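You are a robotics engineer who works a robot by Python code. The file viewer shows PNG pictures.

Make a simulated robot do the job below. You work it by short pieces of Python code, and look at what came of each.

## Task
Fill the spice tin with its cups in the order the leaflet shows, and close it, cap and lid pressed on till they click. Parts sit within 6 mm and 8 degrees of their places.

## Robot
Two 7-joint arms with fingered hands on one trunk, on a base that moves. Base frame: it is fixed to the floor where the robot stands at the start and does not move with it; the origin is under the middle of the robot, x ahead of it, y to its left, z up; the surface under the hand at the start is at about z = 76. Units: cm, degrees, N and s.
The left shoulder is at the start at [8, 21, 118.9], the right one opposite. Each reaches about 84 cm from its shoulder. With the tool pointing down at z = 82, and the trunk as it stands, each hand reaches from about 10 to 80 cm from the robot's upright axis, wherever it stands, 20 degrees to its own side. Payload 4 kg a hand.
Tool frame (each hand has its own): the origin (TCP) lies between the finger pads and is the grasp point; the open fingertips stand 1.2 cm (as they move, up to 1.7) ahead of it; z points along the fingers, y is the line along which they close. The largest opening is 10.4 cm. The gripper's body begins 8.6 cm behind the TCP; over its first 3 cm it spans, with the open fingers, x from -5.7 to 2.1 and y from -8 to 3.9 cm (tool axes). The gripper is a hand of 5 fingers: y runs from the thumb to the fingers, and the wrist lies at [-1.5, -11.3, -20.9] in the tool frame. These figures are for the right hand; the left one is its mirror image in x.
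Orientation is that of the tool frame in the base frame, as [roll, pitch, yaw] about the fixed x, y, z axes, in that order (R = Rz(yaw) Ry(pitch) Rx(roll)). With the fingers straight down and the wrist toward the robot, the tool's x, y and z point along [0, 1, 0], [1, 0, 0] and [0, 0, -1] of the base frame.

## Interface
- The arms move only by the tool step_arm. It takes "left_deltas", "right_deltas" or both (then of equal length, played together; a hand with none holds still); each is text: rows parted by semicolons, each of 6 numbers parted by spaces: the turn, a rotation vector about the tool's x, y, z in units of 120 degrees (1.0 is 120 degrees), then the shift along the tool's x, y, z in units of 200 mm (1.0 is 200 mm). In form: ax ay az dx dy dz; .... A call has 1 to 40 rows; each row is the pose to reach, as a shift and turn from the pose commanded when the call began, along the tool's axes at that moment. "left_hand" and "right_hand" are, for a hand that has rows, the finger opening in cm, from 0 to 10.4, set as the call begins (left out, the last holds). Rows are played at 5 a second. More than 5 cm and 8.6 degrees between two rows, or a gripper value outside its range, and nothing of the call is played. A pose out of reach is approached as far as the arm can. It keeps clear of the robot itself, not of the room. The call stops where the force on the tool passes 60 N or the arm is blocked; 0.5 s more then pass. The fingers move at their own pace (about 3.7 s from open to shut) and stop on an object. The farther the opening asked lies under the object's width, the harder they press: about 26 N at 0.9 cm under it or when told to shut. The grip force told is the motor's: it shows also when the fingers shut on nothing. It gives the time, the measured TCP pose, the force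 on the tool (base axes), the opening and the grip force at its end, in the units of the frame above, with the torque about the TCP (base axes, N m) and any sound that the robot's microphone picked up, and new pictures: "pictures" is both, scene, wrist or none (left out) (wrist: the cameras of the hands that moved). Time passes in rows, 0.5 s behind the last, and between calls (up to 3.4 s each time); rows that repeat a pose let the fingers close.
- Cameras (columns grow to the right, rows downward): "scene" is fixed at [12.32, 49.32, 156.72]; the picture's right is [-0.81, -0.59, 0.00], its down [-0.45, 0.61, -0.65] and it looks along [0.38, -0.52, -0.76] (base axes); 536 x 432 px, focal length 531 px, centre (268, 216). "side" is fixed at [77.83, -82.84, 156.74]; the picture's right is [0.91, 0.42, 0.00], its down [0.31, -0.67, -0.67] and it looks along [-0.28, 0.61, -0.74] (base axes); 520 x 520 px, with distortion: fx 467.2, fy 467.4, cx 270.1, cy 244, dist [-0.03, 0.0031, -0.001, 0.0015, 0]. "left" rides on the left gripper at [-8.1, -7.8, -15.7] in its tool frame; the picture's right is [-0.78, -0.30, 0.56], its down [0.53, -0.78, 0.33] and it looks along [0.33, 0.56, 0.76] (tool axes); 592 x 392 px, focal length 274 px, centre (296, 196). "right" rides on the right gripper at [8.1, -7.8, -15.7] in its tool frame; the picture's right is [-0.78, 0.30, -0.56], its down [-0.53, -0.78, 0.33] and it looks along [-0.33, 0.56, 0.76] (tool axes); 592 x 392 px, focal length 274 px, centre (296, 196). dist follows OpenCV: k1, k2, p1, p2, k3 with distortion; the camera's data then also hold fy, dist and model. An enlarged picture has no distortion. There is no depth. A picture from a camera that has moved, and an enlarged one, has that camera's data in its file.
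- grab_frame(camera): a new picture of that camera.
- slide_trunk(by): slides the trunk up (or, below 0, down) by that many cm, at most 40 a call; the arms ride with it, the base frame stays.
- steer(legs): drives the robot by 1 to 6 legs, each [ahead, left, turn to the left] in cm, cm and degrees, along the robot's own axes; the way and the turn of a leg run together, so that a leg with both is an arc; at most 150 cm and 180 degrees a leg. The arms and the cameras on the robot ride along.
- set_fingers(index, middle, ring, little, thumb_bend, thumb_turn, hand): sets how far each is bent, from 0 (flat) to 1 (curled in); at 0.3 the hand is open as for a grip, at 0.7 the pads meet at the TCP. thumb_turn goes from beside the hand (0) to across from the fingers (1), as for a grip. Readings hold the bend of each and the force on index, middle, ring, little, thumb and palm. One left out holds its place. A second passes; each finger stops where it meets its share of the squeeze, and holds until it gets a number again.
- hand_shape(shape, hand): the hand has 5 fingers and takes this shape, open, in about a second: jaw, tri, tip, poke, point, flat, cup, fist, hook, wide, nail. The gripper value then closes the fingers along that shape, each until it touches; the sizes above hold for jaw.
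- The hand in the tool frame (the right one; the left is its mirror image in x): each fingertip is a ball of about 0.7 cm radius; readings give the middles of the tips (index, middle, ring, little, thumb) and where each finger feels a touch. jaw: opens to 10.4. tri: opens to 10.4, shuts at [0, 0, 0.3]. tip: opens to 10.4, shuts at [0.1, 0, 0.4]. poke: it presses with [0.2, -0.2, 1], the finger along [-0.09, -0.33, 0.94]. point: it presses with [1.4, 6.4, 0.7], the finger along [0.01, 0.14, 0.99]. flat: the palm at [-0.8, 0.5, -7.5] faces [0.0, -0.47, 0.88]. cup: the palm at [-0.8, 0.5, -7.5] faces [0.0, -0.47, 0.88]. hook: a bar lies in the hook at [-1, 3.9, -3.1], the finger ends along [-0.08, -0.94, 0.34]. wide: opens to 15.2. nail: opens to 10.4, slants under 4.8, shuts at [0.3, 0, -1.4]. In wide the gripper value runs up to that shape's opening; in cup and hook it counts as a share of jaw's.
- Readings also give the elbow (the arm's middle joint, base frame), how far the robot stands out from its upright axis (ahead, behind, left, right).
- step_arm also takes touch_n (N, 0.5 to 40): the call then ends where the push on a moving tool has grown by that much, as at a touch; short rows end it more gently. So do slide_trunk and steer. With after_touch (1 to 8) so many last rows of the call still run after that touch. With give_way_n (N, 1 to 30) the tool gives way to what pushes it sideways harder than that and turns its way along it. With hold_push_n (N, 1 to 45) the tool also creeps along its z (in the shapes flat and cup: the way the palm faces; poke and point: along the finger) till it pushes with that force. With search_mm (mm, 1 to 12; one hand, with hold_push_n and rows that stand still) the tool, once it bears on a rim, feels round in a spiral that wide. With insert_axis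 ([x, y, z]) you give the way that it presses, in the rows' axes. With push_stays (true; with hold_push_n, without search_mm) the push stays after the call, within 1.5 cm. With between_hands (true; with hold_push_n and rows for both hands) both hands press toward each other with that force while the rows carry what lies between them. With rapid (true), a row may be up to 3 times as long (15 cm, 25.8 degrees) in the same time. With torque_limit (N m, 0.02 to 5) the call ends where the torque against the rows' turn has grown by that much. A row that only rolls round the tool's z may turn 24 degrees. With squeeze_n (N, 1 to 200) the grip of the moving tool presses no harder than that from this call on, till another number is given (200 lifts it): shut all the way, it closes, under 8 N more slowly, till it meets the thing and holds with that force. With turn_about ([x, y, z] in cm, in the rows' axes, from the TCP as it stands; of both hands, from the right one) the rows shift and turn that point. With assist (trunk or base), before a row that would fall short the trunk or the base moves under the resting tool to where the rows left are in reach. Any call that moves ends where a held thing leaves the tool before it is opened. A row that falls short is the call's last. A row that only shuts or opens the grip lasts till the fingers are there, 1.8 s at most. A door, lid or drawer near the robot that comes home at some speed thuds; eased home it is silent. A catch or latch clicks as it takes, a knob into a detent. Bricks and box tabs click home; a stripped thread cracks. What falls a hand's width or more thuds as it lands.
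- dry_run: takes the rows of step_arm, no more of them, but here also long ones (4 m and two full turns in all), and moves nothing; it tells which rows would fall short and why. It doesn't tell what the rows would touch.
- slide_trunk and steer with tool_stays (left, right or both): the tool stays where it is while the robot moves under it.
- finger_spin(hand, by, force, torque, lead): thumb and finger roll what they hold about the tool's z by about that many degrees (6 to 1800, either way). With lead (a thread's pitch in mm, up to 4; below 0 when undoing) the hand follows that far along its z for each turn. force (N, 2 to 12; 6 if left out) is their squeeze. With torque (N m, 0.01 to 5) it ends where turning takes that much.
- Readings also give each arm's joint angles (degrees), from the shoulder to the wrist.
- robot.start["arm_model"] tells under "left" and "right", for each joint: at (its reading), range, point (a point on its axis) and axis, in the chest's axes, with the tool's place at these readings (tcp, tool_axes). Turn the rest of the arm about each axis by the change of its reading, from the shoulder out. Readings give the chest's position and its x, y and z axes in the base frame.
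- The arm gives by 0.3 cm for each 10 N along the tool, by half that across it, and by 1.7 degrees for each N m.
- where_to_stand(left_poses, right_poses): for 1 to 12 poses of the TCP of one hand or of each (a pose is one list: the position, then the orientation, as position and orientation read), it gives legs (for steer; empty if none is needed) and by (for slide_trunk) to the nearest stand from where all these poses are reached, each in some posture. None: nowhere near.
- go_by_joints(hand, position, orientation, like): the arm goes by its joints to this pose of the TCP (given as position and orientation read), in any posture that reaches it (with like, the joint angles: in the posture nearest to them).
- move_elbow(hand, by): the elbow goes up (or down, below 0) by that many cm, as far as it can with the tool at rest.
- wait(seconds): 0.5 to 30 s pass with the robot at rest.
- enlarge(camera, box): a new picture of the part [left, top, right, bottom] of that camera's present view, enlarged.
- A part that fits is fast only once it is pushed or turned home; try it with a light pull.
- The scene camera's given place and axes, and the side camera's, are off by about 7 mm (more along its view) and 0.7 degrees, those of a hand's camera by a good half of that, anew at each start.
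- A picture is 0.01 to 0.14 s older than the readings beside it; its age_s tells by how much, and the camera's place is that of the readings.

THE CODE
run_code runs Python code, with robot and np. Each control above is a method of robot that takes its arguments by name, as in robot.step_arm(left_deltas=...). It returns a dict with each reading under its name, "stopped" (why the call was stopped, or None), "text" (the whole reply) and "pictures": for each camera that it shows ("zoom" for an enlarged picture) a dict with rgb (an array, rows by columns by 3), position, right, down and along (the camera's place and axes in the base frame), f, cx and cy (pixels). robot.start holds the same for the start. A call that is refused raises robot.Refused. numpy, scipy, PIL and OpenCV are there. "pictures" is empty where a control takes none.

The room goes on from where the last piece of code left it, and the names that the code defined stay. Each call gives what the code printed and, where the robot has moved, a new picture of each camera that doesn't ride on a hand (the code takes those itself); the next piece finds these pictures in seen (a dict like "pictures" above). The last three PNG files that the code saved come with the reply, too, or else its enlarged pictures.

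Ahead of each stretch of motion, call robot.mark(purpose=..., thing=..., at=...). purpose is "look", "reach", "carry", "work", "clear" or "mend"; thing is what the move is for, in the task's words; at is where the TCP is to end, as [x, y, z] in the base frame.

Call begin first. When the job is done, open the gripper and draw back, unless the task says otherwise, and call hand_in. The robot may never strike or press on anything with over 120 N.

Request:
begin()

```text
The code runs in /workdir/runs/start0.
clock: 0.0
left_position: [56.68, 20.63, 102.88]
left_orientation: [-180.0, -0.1, 90.0]
left_ft_force: [-0.2, 0.2, -0.6]
left_wrist_torque: [0.0, -0.01, 0.01]
left_grip_width: 10.36
left_grip_force: 0.0
left_shape: jaw
left_bend: [0.3, 0.3, 0.3, 0.3, 0.3, 0.97]
left_finger forces: [0.1, 0.1, 0.1, 0.1, 0.1, 0.0]
left_fingertips: [[-0.57, 5.82, 0.32], [1.11, 5.88, 0.48], [2.81, 5.98, 0.01], [4.28, 5.7, -1.9], [0.0, -5.87, 0.23]]
left_joint angles: [3.1, 49.9, -1.8, 95.6, 2.4, -108.4, 0.1]
left_elbow: [29.9, 22.07, 98.03]
right_position: [50.26, -29.16, 102.4]
right_orientation: [-180.0, -0.1, 90.0]
right_ft_force: [-0.6, 0.6, -0.4]
right_wrist_torque: [0.0, -0.01, -0.03]
right_grip_width: 10.37
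right_grip_force: 0.1
right_shape: jaw
right_bend: [0.3, 0.3, 0.3, 0.3, 0.3, 0.97]
right_finger forces: [0.1, 0.0, 0.0, 0.1, 0.0, 0.0]
right_fingertips: [[0.65, 5.88, 0.25], [-1.12, 5.96, 0.39], [-2.86, 5.94, -0.04], [-4.32, 5.67, -1.92], [-0.06, -5.88, 0.16]]
right_joint angles: [17.7, 44.6, -0.3, 107.2, 11.8, -115.4, -8.8]
right_elbow: [26.79, -26.88, 96.16]
trunk travel left (down, up): [-56.4, 27.6]
robot x, y, heading: [0.22, -0.07, -0.0]
stands out: [64.3, 27.0, 27.8, 35.4]
chest position: [0.2, -0.03, 118.81]
chest axes: [[1.0, 0.0, -0.0029], [0.0, 1.0, 0.0003], [0.0029, -0.0003, 1.0]]
at 0 s; pictures: scene, side
```

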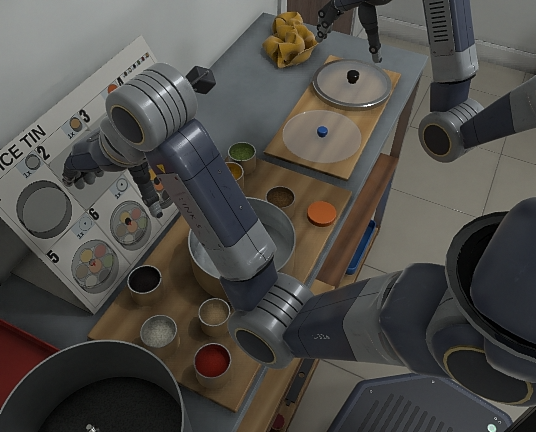

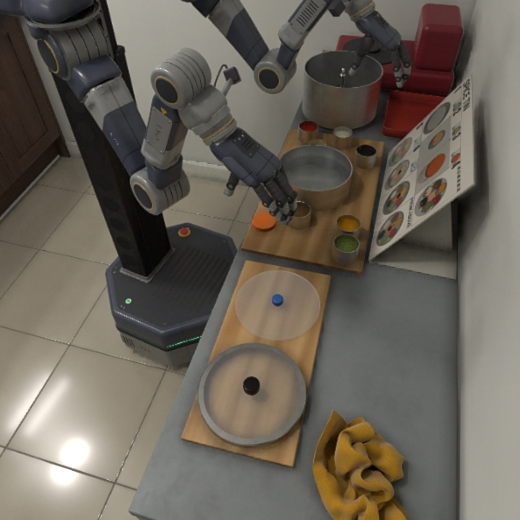

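```python
from PIL import Image
import json
def save(p,name,scale=1):
    im=Image.fromarray(np.asarray(p['rgb']).astype('uint8'))
    if scale!=1: im=im.resize((int(im.width*scale),int(im.height*scale)),Image.LANCZOS)
    im.save(name)
print(robot.start.keys())
print(robot.start['arm_model'])
L=robot.grab_frame(camera='left')['pictures']
R=robot.grab_frame(camera='right')['pictures']
print(L.keys(), {k:v for k,v in L['left'].items() if k!='rgb'})
save(L['left'],'l.png',2);save(R['right'],'r.png',2)
z=robot.enlarge(camera='scene',box=[0,30,200,320])['pictures']
print({k:v for k,v in z['zoom'].items() if k!='rgb'}, z['zoom']['rgb'].shape)
save(z['zoom'],'z.png')
```

```text
dict_keys(['stopped', 'text', 'clock', 'left_position', 'left_orientation', 'left_ft_force', 'left_wrist_torque', 'left_grip_width', 'left_grip_force', 'left_shape', 'left_bend', 'left_finger forces', 'left_fingertips', 'left_joint angles', 'left_elbow', 'right_position', 'right_orientation', 'right_ft_force', 'right_wrist_torque', 'right_grip_width', 'right_grip_force', 'right_shape', 'right_bend', 'right_finger forces', 'right_fingertips', 'right_joint angles', 'right_elbow', 'trunk travel left (down, up)', 'robot x, y, heading', 'stands out', 'chest position', 'chest axes', 'pictures', 'arm_model'])
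{'left': {'at': [3.12, 49.92, -1.84, 95.63, 2.42, -108.41, 0.06], 'range': [[-107.0, 107.0], [-66.0, 124.0], [-147.0, 147.0], [2.0, 147.0], [-164.0, 164.0], [-115.0, 115.0], [-172.0, 172.0]], 'point': [[7.64, 21.03, 7.03], [7.66, 21.03, 0.03], [14.55, 21.4, -5.75], [29.35, 22.27, -20.76], [33.11, 22.18, -11.7], [44.61, 22.16, 5.15], [48.85, 22.16, -0.43]], 'axis': [[-0.0029, 0.0003, 1.0], [0.0545, -0.9985, 0.0004], [-0.7659, -0.0415, 0.6417], [0.0339, -0.9991, -0.0242], [-0.5639, 0.0008, -0.8259], [-0.0009, -1.0, -0.0004], [-0.6055, 0.0003, 0.7959]], 'slides': [False, False, False, False, False, False, False], 'tcp': [56.06, 20.65, -15.72], 'tool_axes': [[0.0001, 1.0, -0.0003], [1.0, -0.0001, 0.0046], [0.0046, -0.0003, -1.0]]}, 'right': {'at': [17.72, 44.57, -0.3, 107.17, 11.84, -115.43, -8.82], 'range': [[-107.0, 107.0], [-66.0, 124.0], [-147.0, 147.0], [2.0, 147.0], [-164.0, 164.0], [-115.0, 115.0], [-172.0, 172.0]], 'point': [[7.64, -20.97, 7.04], [7.66, -20.97, 0.04], [13.69, -22.89, -6.36], [26.41, -26.96, -22.68], [29.05, -27.76, -13.27], [38.23, -30.6, 4.72], [42.47, -30.6, -0.85]], 'axis': [[0.0029, -0.0003, -1.0], [-0.3044, -0.9525, -0.0006], [0.6705, -0.2138, -0.7105], [-0.3009, -0.9537, 0.003], [0.45, -0.1392, 0.8821], [-0.122, -0.9881, -0.0937], [0.6057, 0.0007, -0.7957]], 'slides': [False, False, False, False, False, False, False], 'tcp': [49.68, -29.08, -16.14], 'tool_axes': [[0.0, 1.0, 0.0008], [1.0, 0.0, 0.0048], [0.0048, 0.0008, -1.0]]}}
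dict_keys(['left']) {'position': array([ 48.93,  12.28, 118.59]), 'right': array([-0.2967, -0.7764, -0.556 ]), 'down': array([-0.7771,  0.5347, -0.332 ]), 'along': array([ 0.5551,  0.3336, -0.762 ]), 'f': 274.5, 'cx': 296.0, 'cy': 196.0, 'age_s': 0.038}
{'position': array([ 12.32,  49.32, 156.72]), 'right': array([-0.8068, -0.5909,  0.    ]), 'down': array([-0.4501,  0.6146, -0.6479]), 'along': array([ 0.3828, -0.5227, -0.7617]), 'f': 790.7, 'cx': 399.2, 'cy': 277.1, 'age_s': 0.037} (432, 536, 3)
at 0 s; pictures: l.png, r.png, z.png
```

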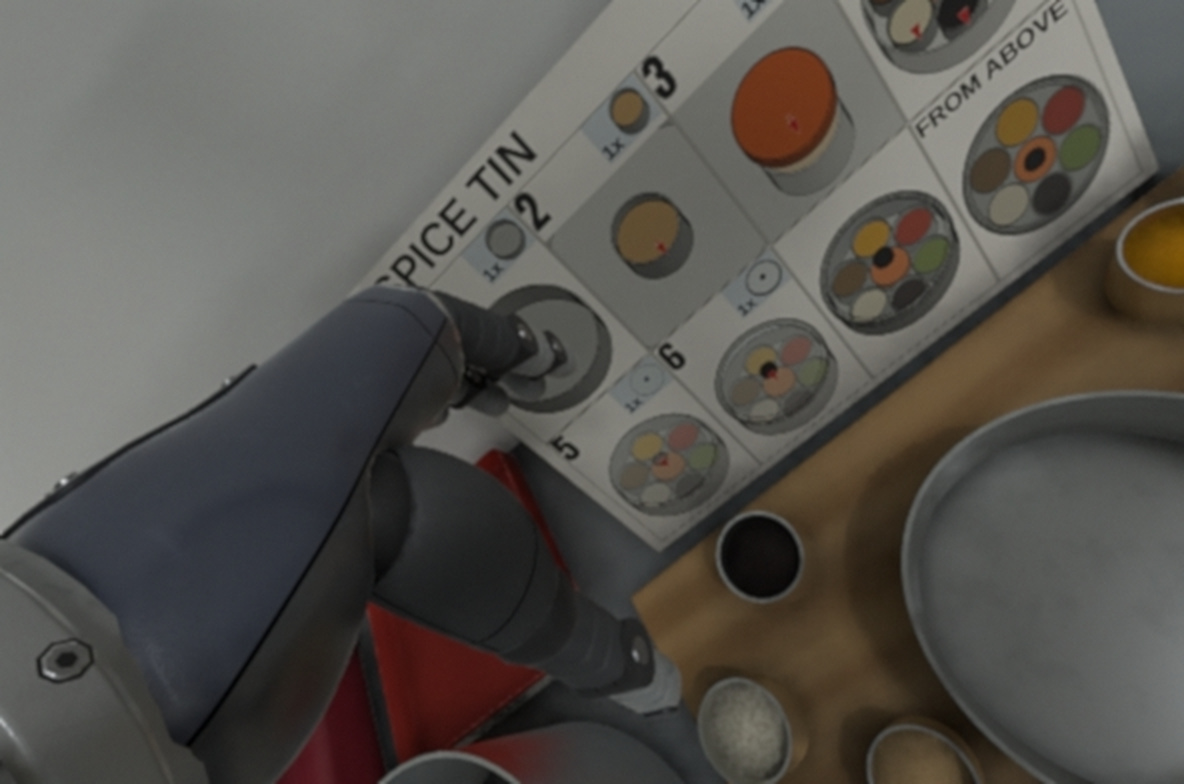

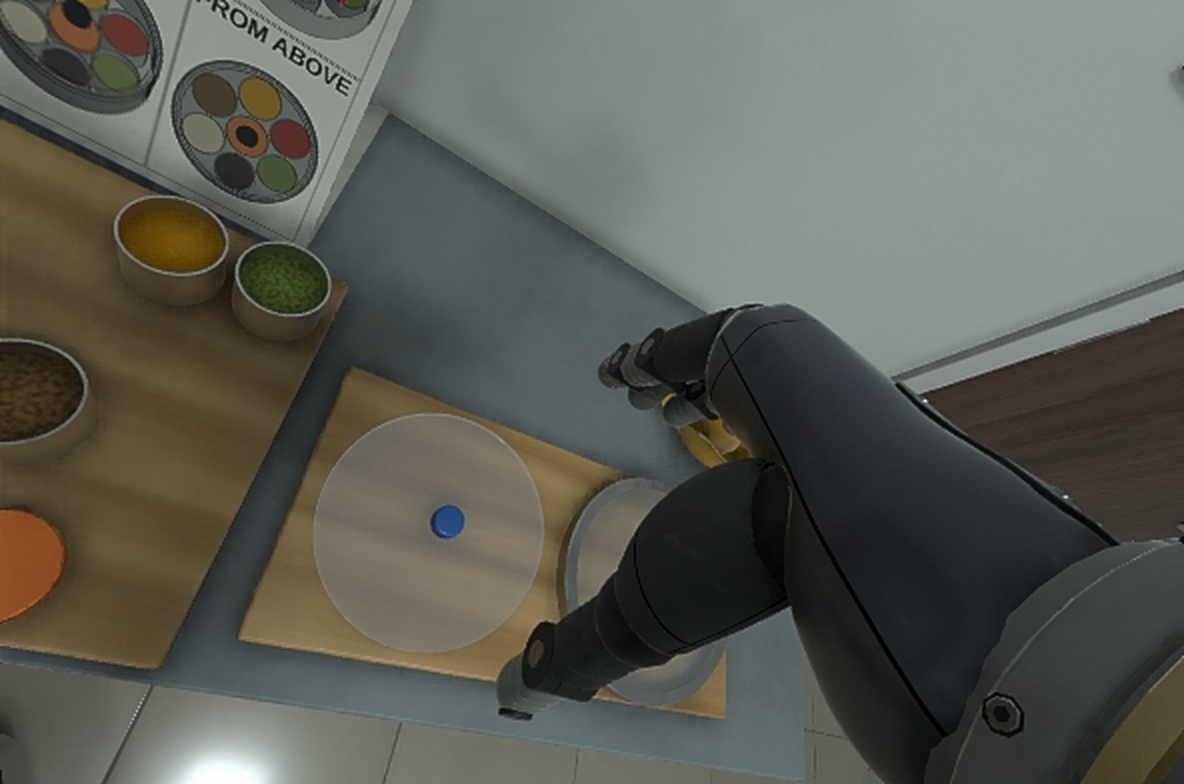

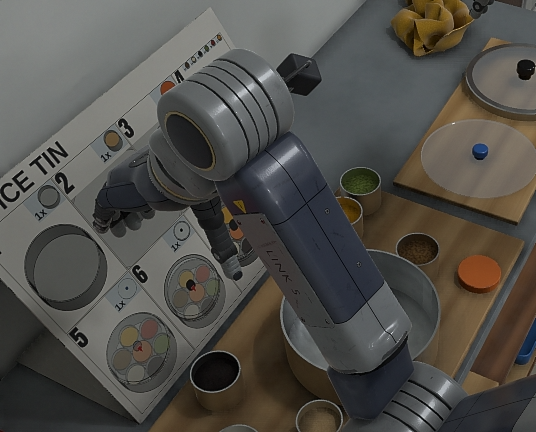

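```python
def zoom(cam,box,name=None,scale=2):
    z=robot.enlarge(camera=cam,box=box)['pictures']['zoom']
    if name: save(z,name,scale)
    return z
z1=zoom('side',[360,70,490,270],'z1.png')
z2=zoom('left',[270,0,460,150],'z2.png')
z3=zoom('left',[400,0,592,170],'z3.png')
```

```text
at 0 s; pictures: z1.png, z2.png, z3.png
```

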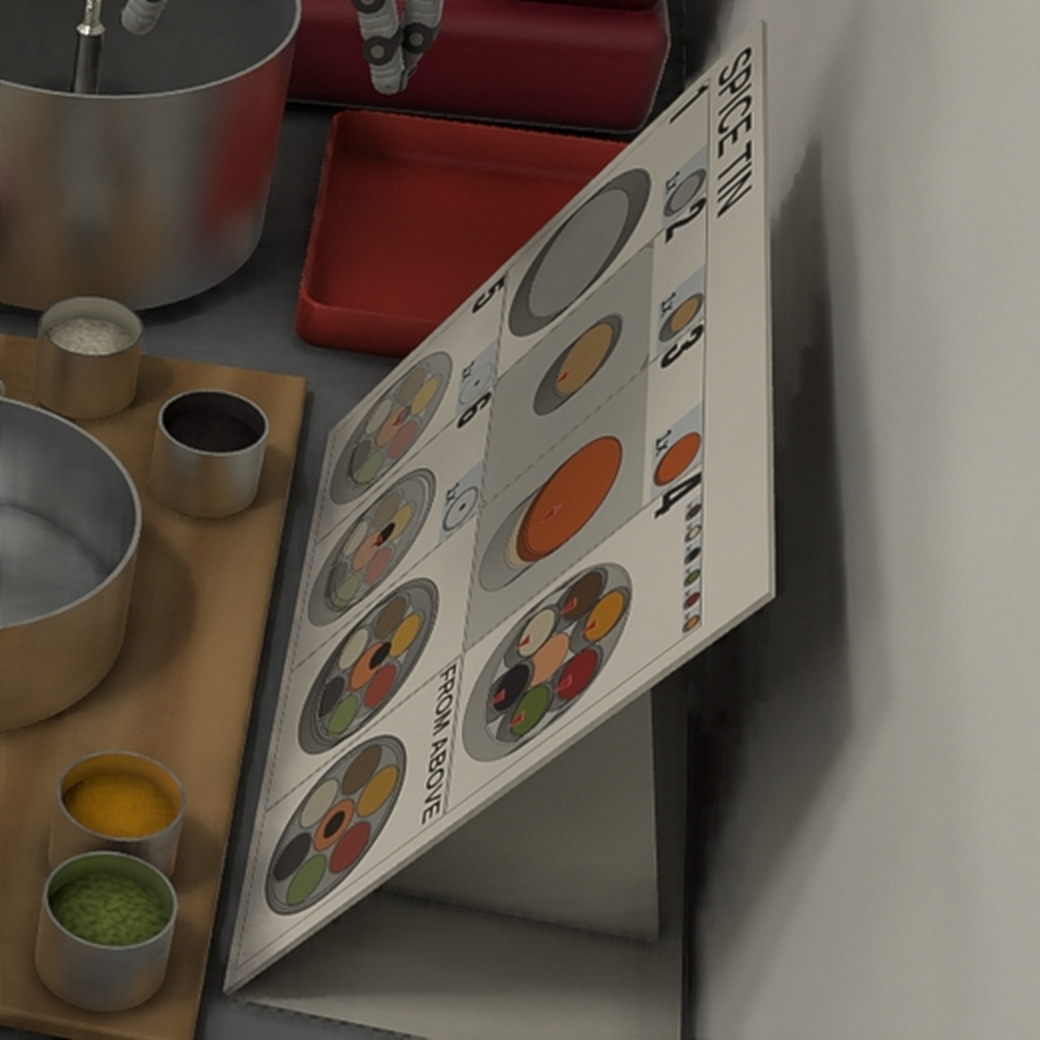

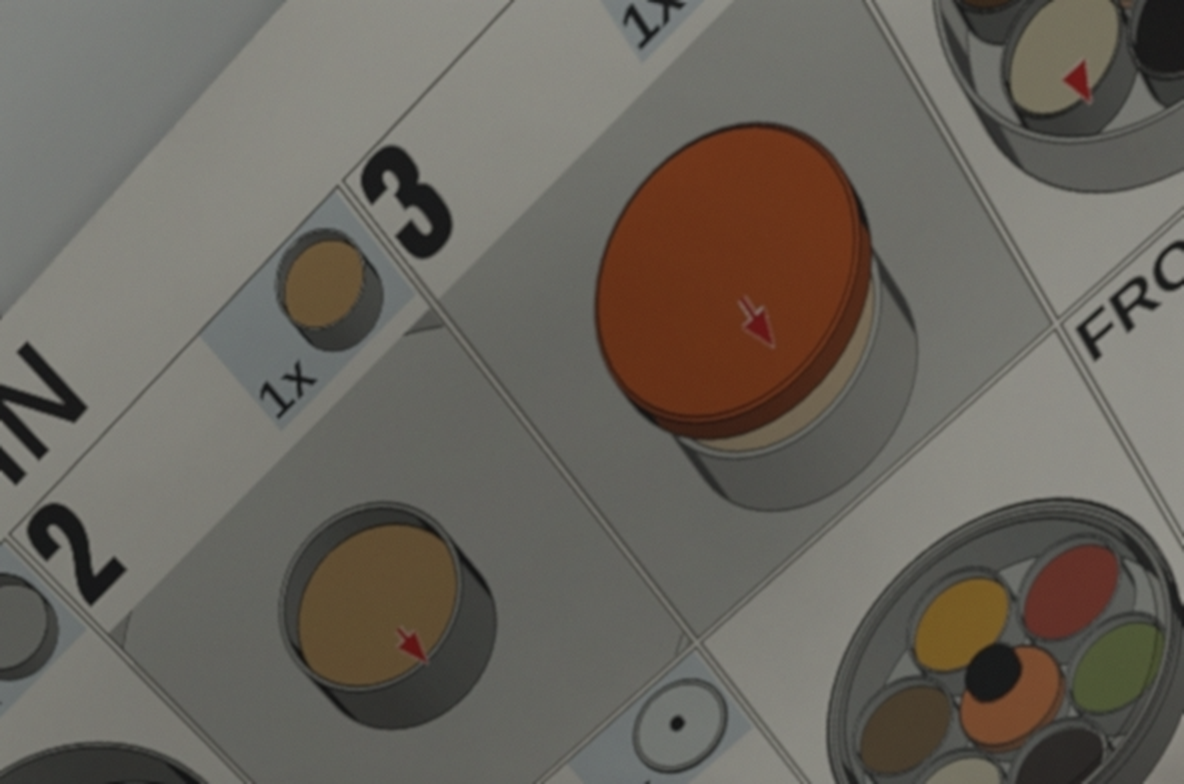

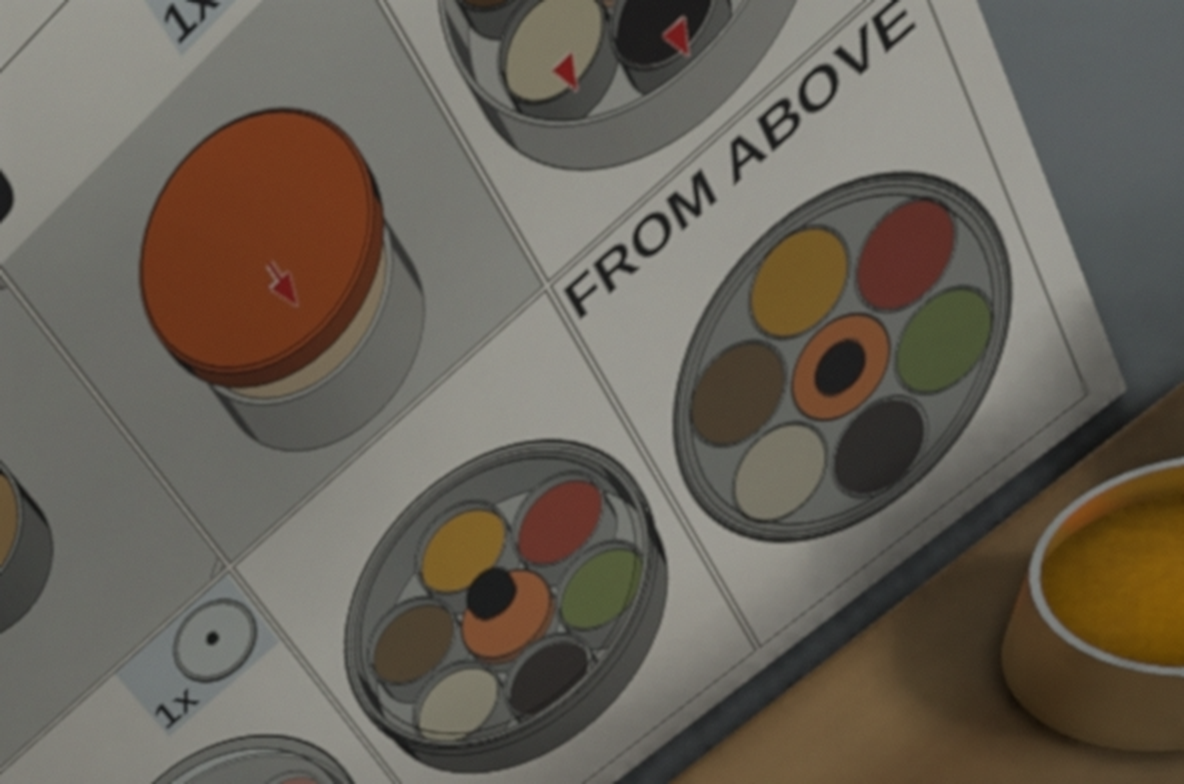

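```python
import cv2
z1=zoom('side',[360,70,490,270])
src=np.float32([[763,20],[774,597],[226,991],[331,432]])/2
W,H=1400,1000
dst=np.float32([[0,0],[W,0],[W,H],[0,H]])
Hm=cv2.getPerspectiveTransform(src,dst)
Image.fromarray(cv2.warpPerspective(z1['rgb'].astype('uint8'),Hm,(W,H),flags=cv2.INTER_CUBIC)).save('z1.png')
z=zoom('side',[405,160,470,225],'z2.png')
z=zoom('right',[60,0,210,110],'z3.png')
```

```text
at 0 s; pictures: z1.png, z2.png, z3.png
```

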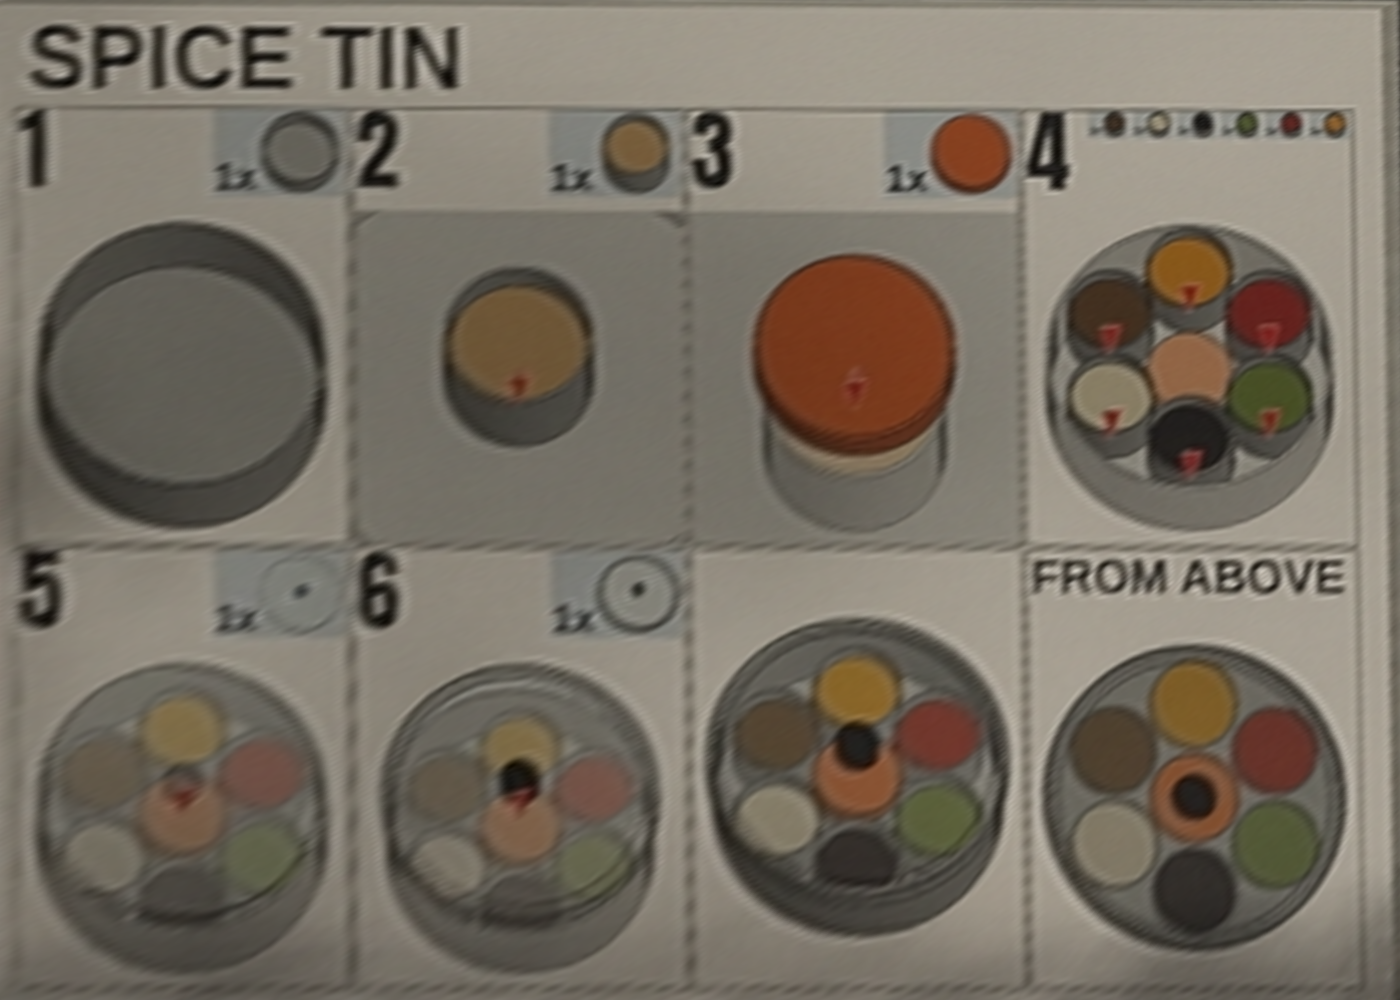

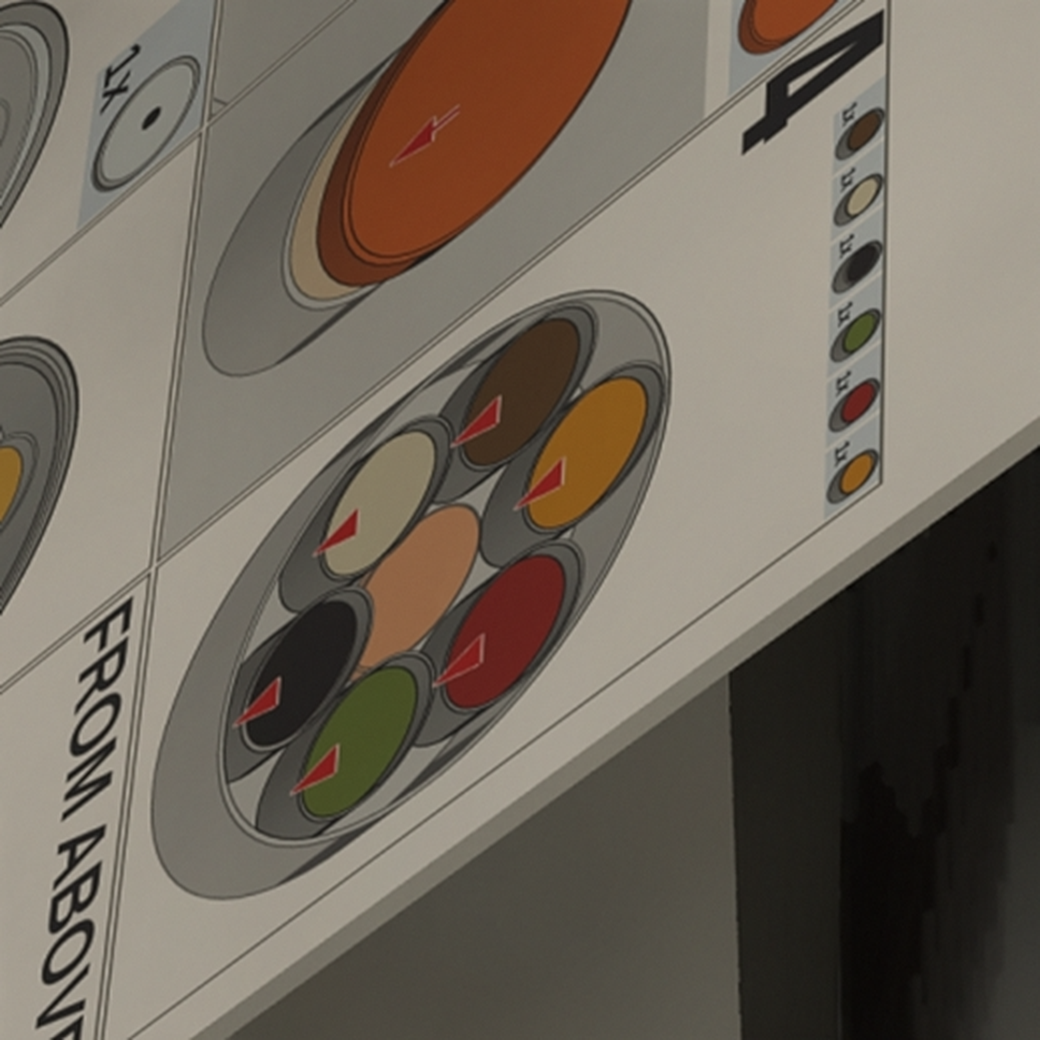

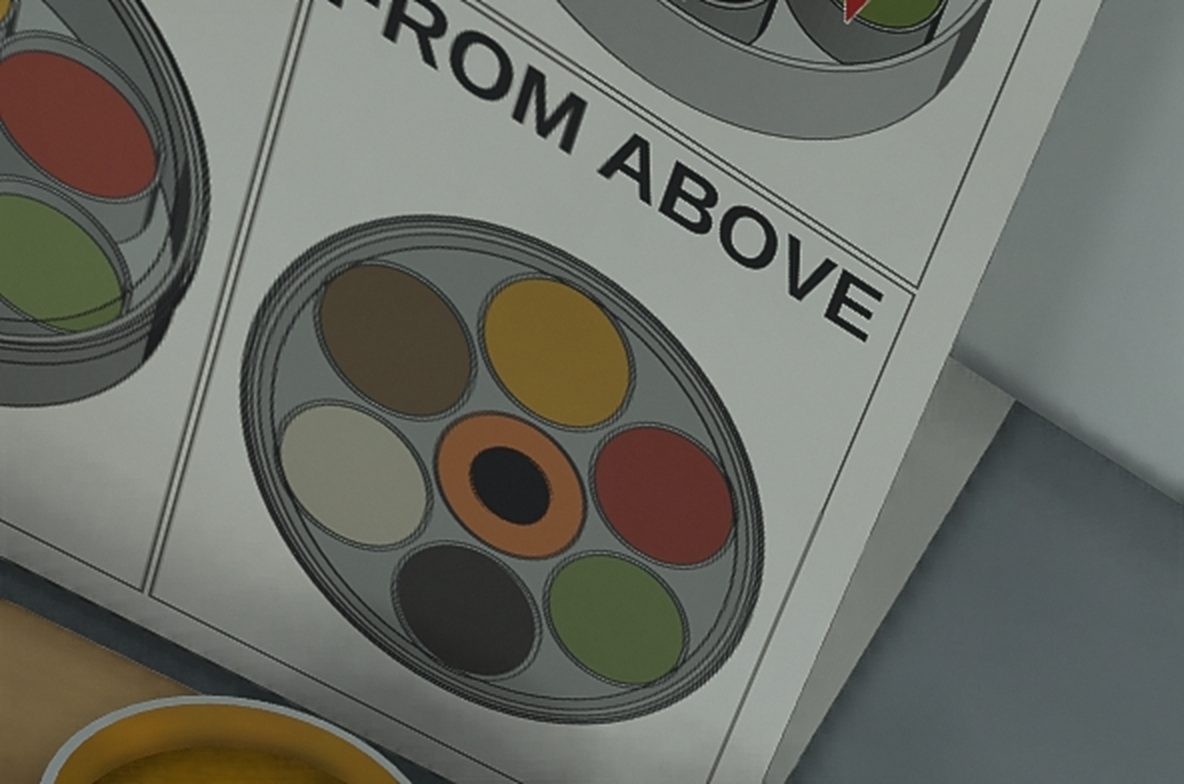

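```python
Z={}
Z['side_a']=zoom('side',[265,105,390,230],'z1.png')
Z['side_b']=zoom('side',[245,165,375,295],'z2.png')
Z['scene_a']=zoom('scene',[110,245,290,390],'z3.png')
```

```text
at 0 s; pictures: z1.png, z2.png, z3.png
```

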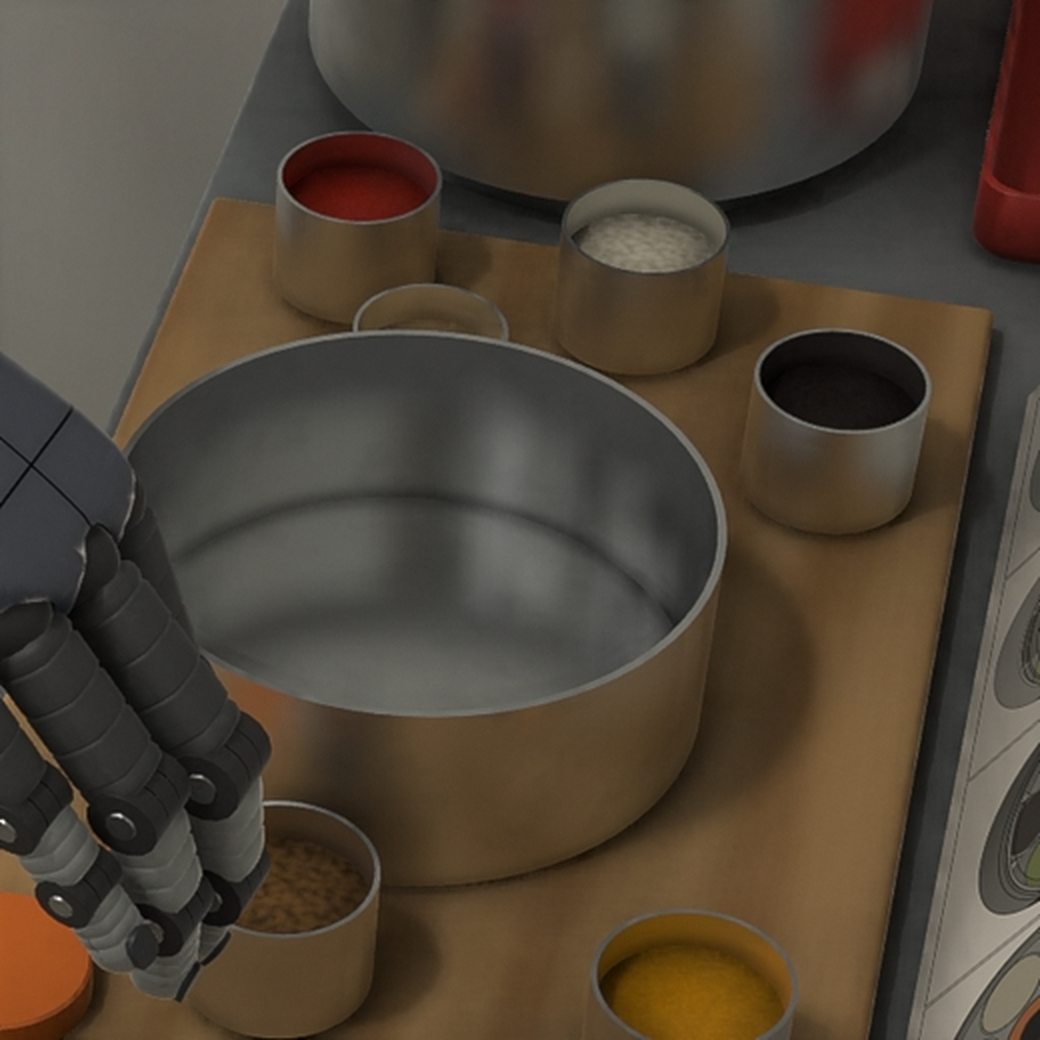

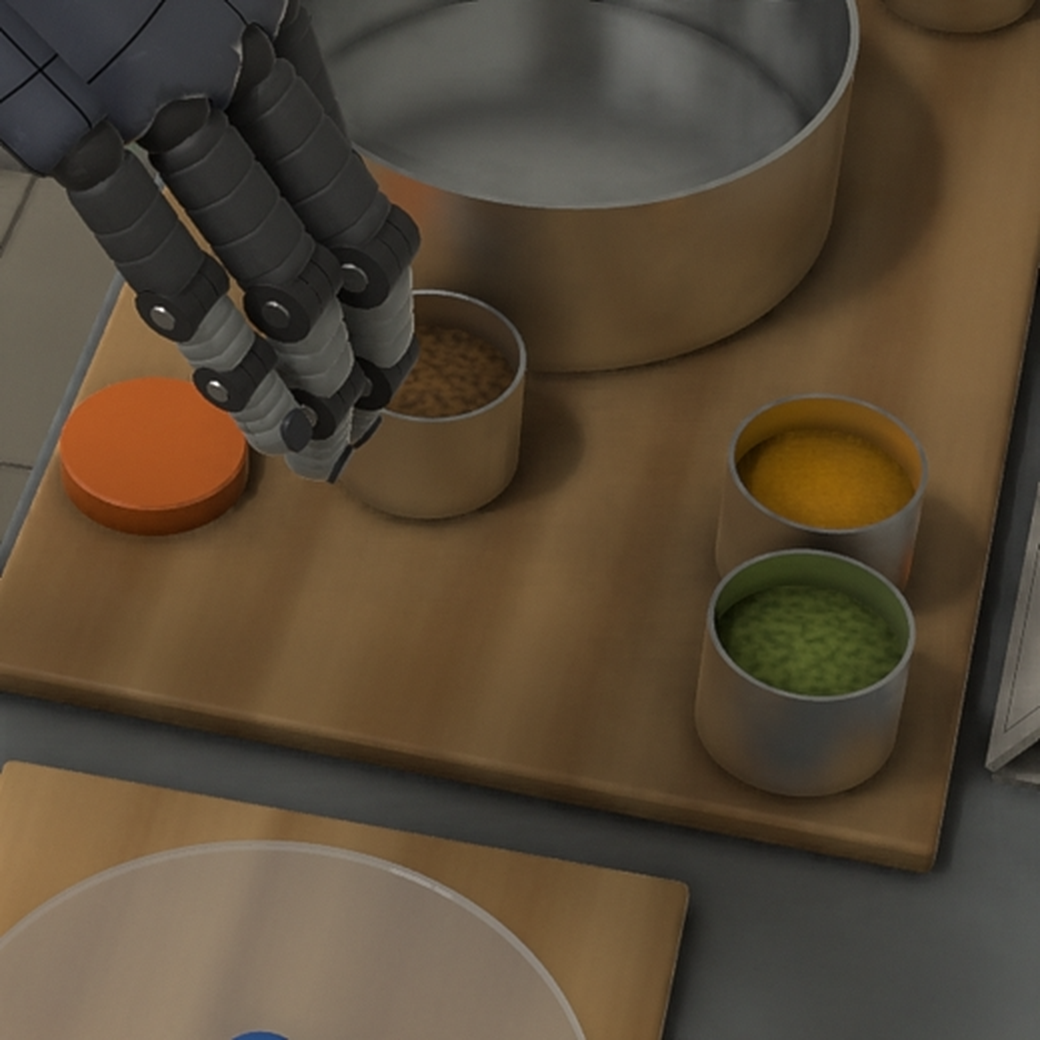

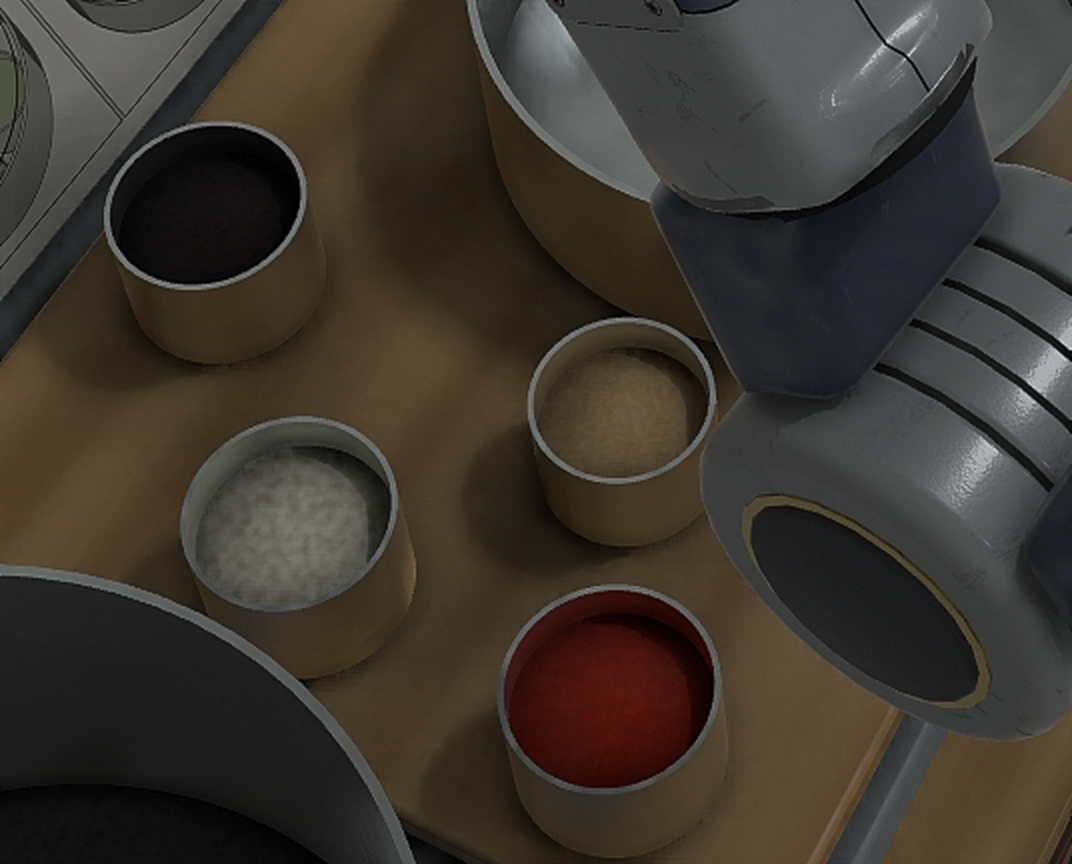

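```python
Z['scene_b']=zoom('scene',[190,130,350,270],'z1.png')
Z['scene_c']=zoom('scene',[260,45,410,185],'z2.png')
Z['side_c']=zoom('side',[170,255,370,465],'z3.png')
```

```text
at 0 s; pictures: z1.png, z2.png, z3.png
```

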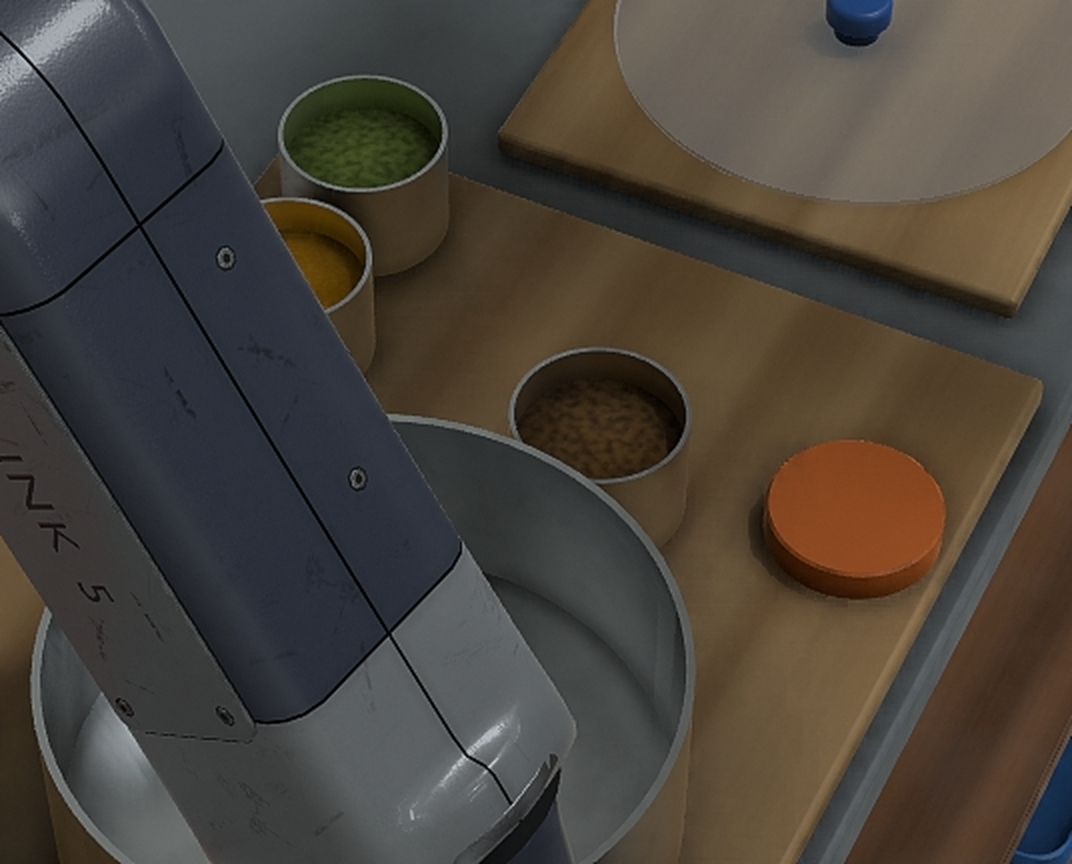

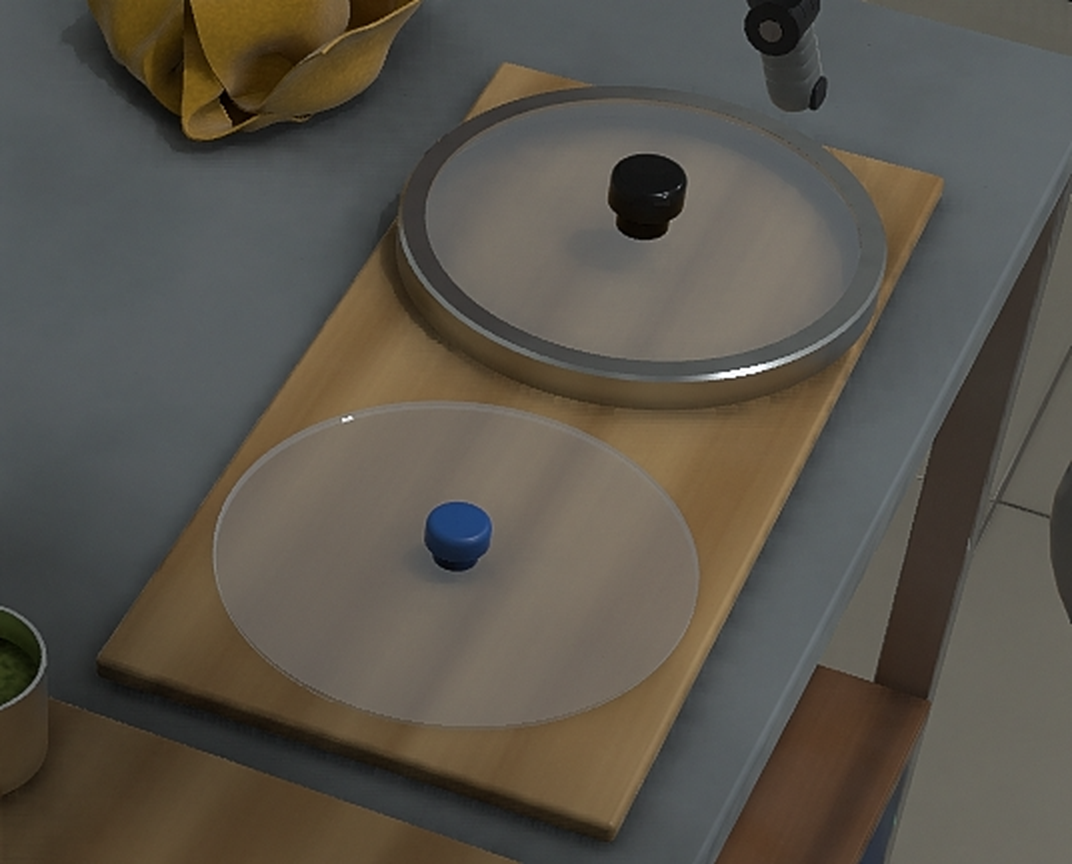

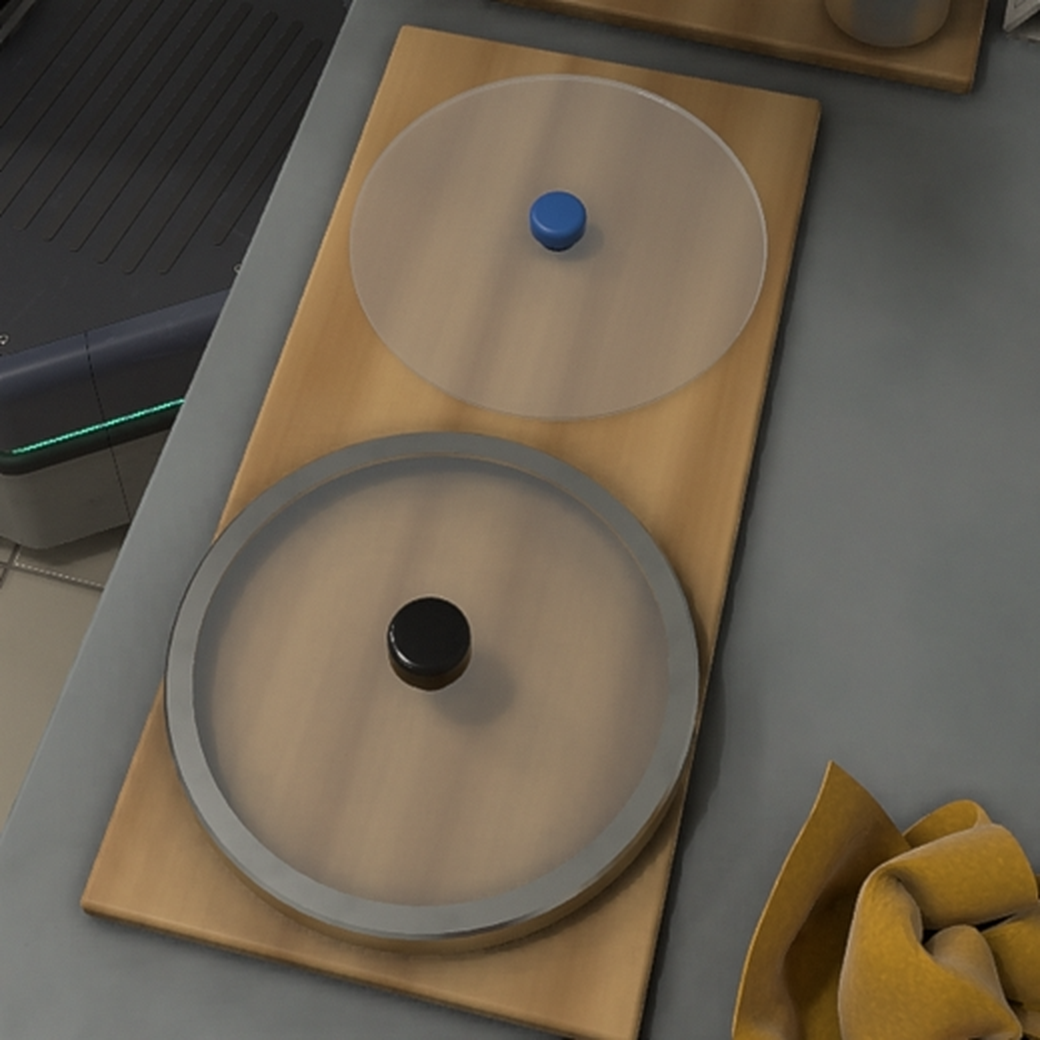

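```python
Z['left_a']=zoom('left',[300,180,592,392],'z1.png')
Z['right_a']=zoom('right',[0,80,260,340],'z2.png')
Z['right_b']=zoom('right',[110,170,380,380],'z3.png')
for k,v in Z.items(): print(k,{a:b for a,b in v.items() if a!='rgb'},v['rgb'].shape)
```

```text
side_a {'position': array([ 77.83, -82.84, 156.74]), 'right': array([0.9065, 0.4222, 0.    ]), 'down': array([ 0.3121, -0.6701, -0.6735]), 'along': array([-0.2843,  0.6105, -0.7392]), 'f': 1938.2, 'cx': 21.4, 'cy': 577.9, 'age_s': 0.044} (520, 520, 3)
side_b {'position': array([ 77.83, -82.84, 156.74]), 'right': array([0.9065, 0.4222, 0.    ]), 'down': array([ 0.3121, -0.6701, -0.6735]), 'along': array([-0.2843,  0.6105, -0.7392]), 'f': 1866.2, 'cx': 100.3, 'cy': 315.8, 'age_s': 0.044} (520, 520, 3)
scene_a {'position': array([ 12.32,  49.32, 156.72]), 'right': array([-0.8068, -0.5909,  0.    ]), 'down': array([-0.4501,  0.6146, -0.6479]), 'along': array([ 0.3828, -0.5227, -0.7617]), 'f': 1580.6, 'cx': 470.5, 'cy': -86.2, 'age_s': 0.037} (432, 536, 3)
scene_b {'position': array([ 12.32,  49.32, 156.72]), 'right': array([-0.8068, -0.5909,  0.    ]), 'down': array([-0.4501,  0.6146, -0.6479]), 'along': array([ 0.3828, -0.5227, -0.7617]), 'f': 1637.9, 'cx': 261.8, 'cy': 265.4, 'age_s': 0.037} (432, 536, 3)
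scene_c {'position': array([ 12.32,  49.32, 156.72]), 'right': array([-0.8068, -0.5909,  0.    ]), 'down': array([-0.4501,  0.6146, -0.6479]), 'along': array([ 0.3828, -0.5227, -0.7617]), 'f': 1637.9, 'cx': 61.3, 'cy': 527.7, 'age_s': 0.037} (432, 536, 3)
side_c {'position': array([ 77.83, -82.84, 156.74]), 'right': array([0.9065, 0.4222, 0.    ]), 'down': array([ 0.3121, -0.6701, -0.6735]), 'along': array([-0.2843,  0.6105, -0.7392]), 'f': 1145.0, 'cx': 260.8, 'cy': -27.1, 'age_s': 0.044} (520, 520, 3)
left_a {'position': array([ 48.93,  12.28, 118.59]), 'right': array([-0.2967, -0.7764, -0.556 ]), 'down': array([-0.7771,  0.5347, -0.332 ]), 'along': array([ 0.5551,  0.3336, -0.762 ]), 'f': 507.6, 'cx': 44.7, 'cy': 29.6, 'age_s': 0.038} (392, 592, 3)
right_a {'position': array([ 42.59, -21.06, 118.  ]), 'right': array([ 0.2977, -0.7763,  0.5556]), 'down': array([-0.7768, -0.5354, -0.3318]), 'along': array([ 0.555 , -0.3329, -0.7623]), 'f': 413.9, 'cx': 446.3, 'cy': 174.9, 'age_s': 0.049} (392, 592, 3)
right_b {'position': array([ 42.59, -21.06, 118.  ]), 'right': array([ 0.2977, -0.7763,  0.5556]), 'down': array([-0.7768, -0.5354, -0.3318]), 'along': array([ 0.555 , -0.3329, -0.7623]), 'f': 512.4, 'cx': 391.2, 'cy': 48.5, 'age_s': 0.049} (392, 592, 3)
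at 0 s; pictures: z1.png, z2.png, z3.png
```

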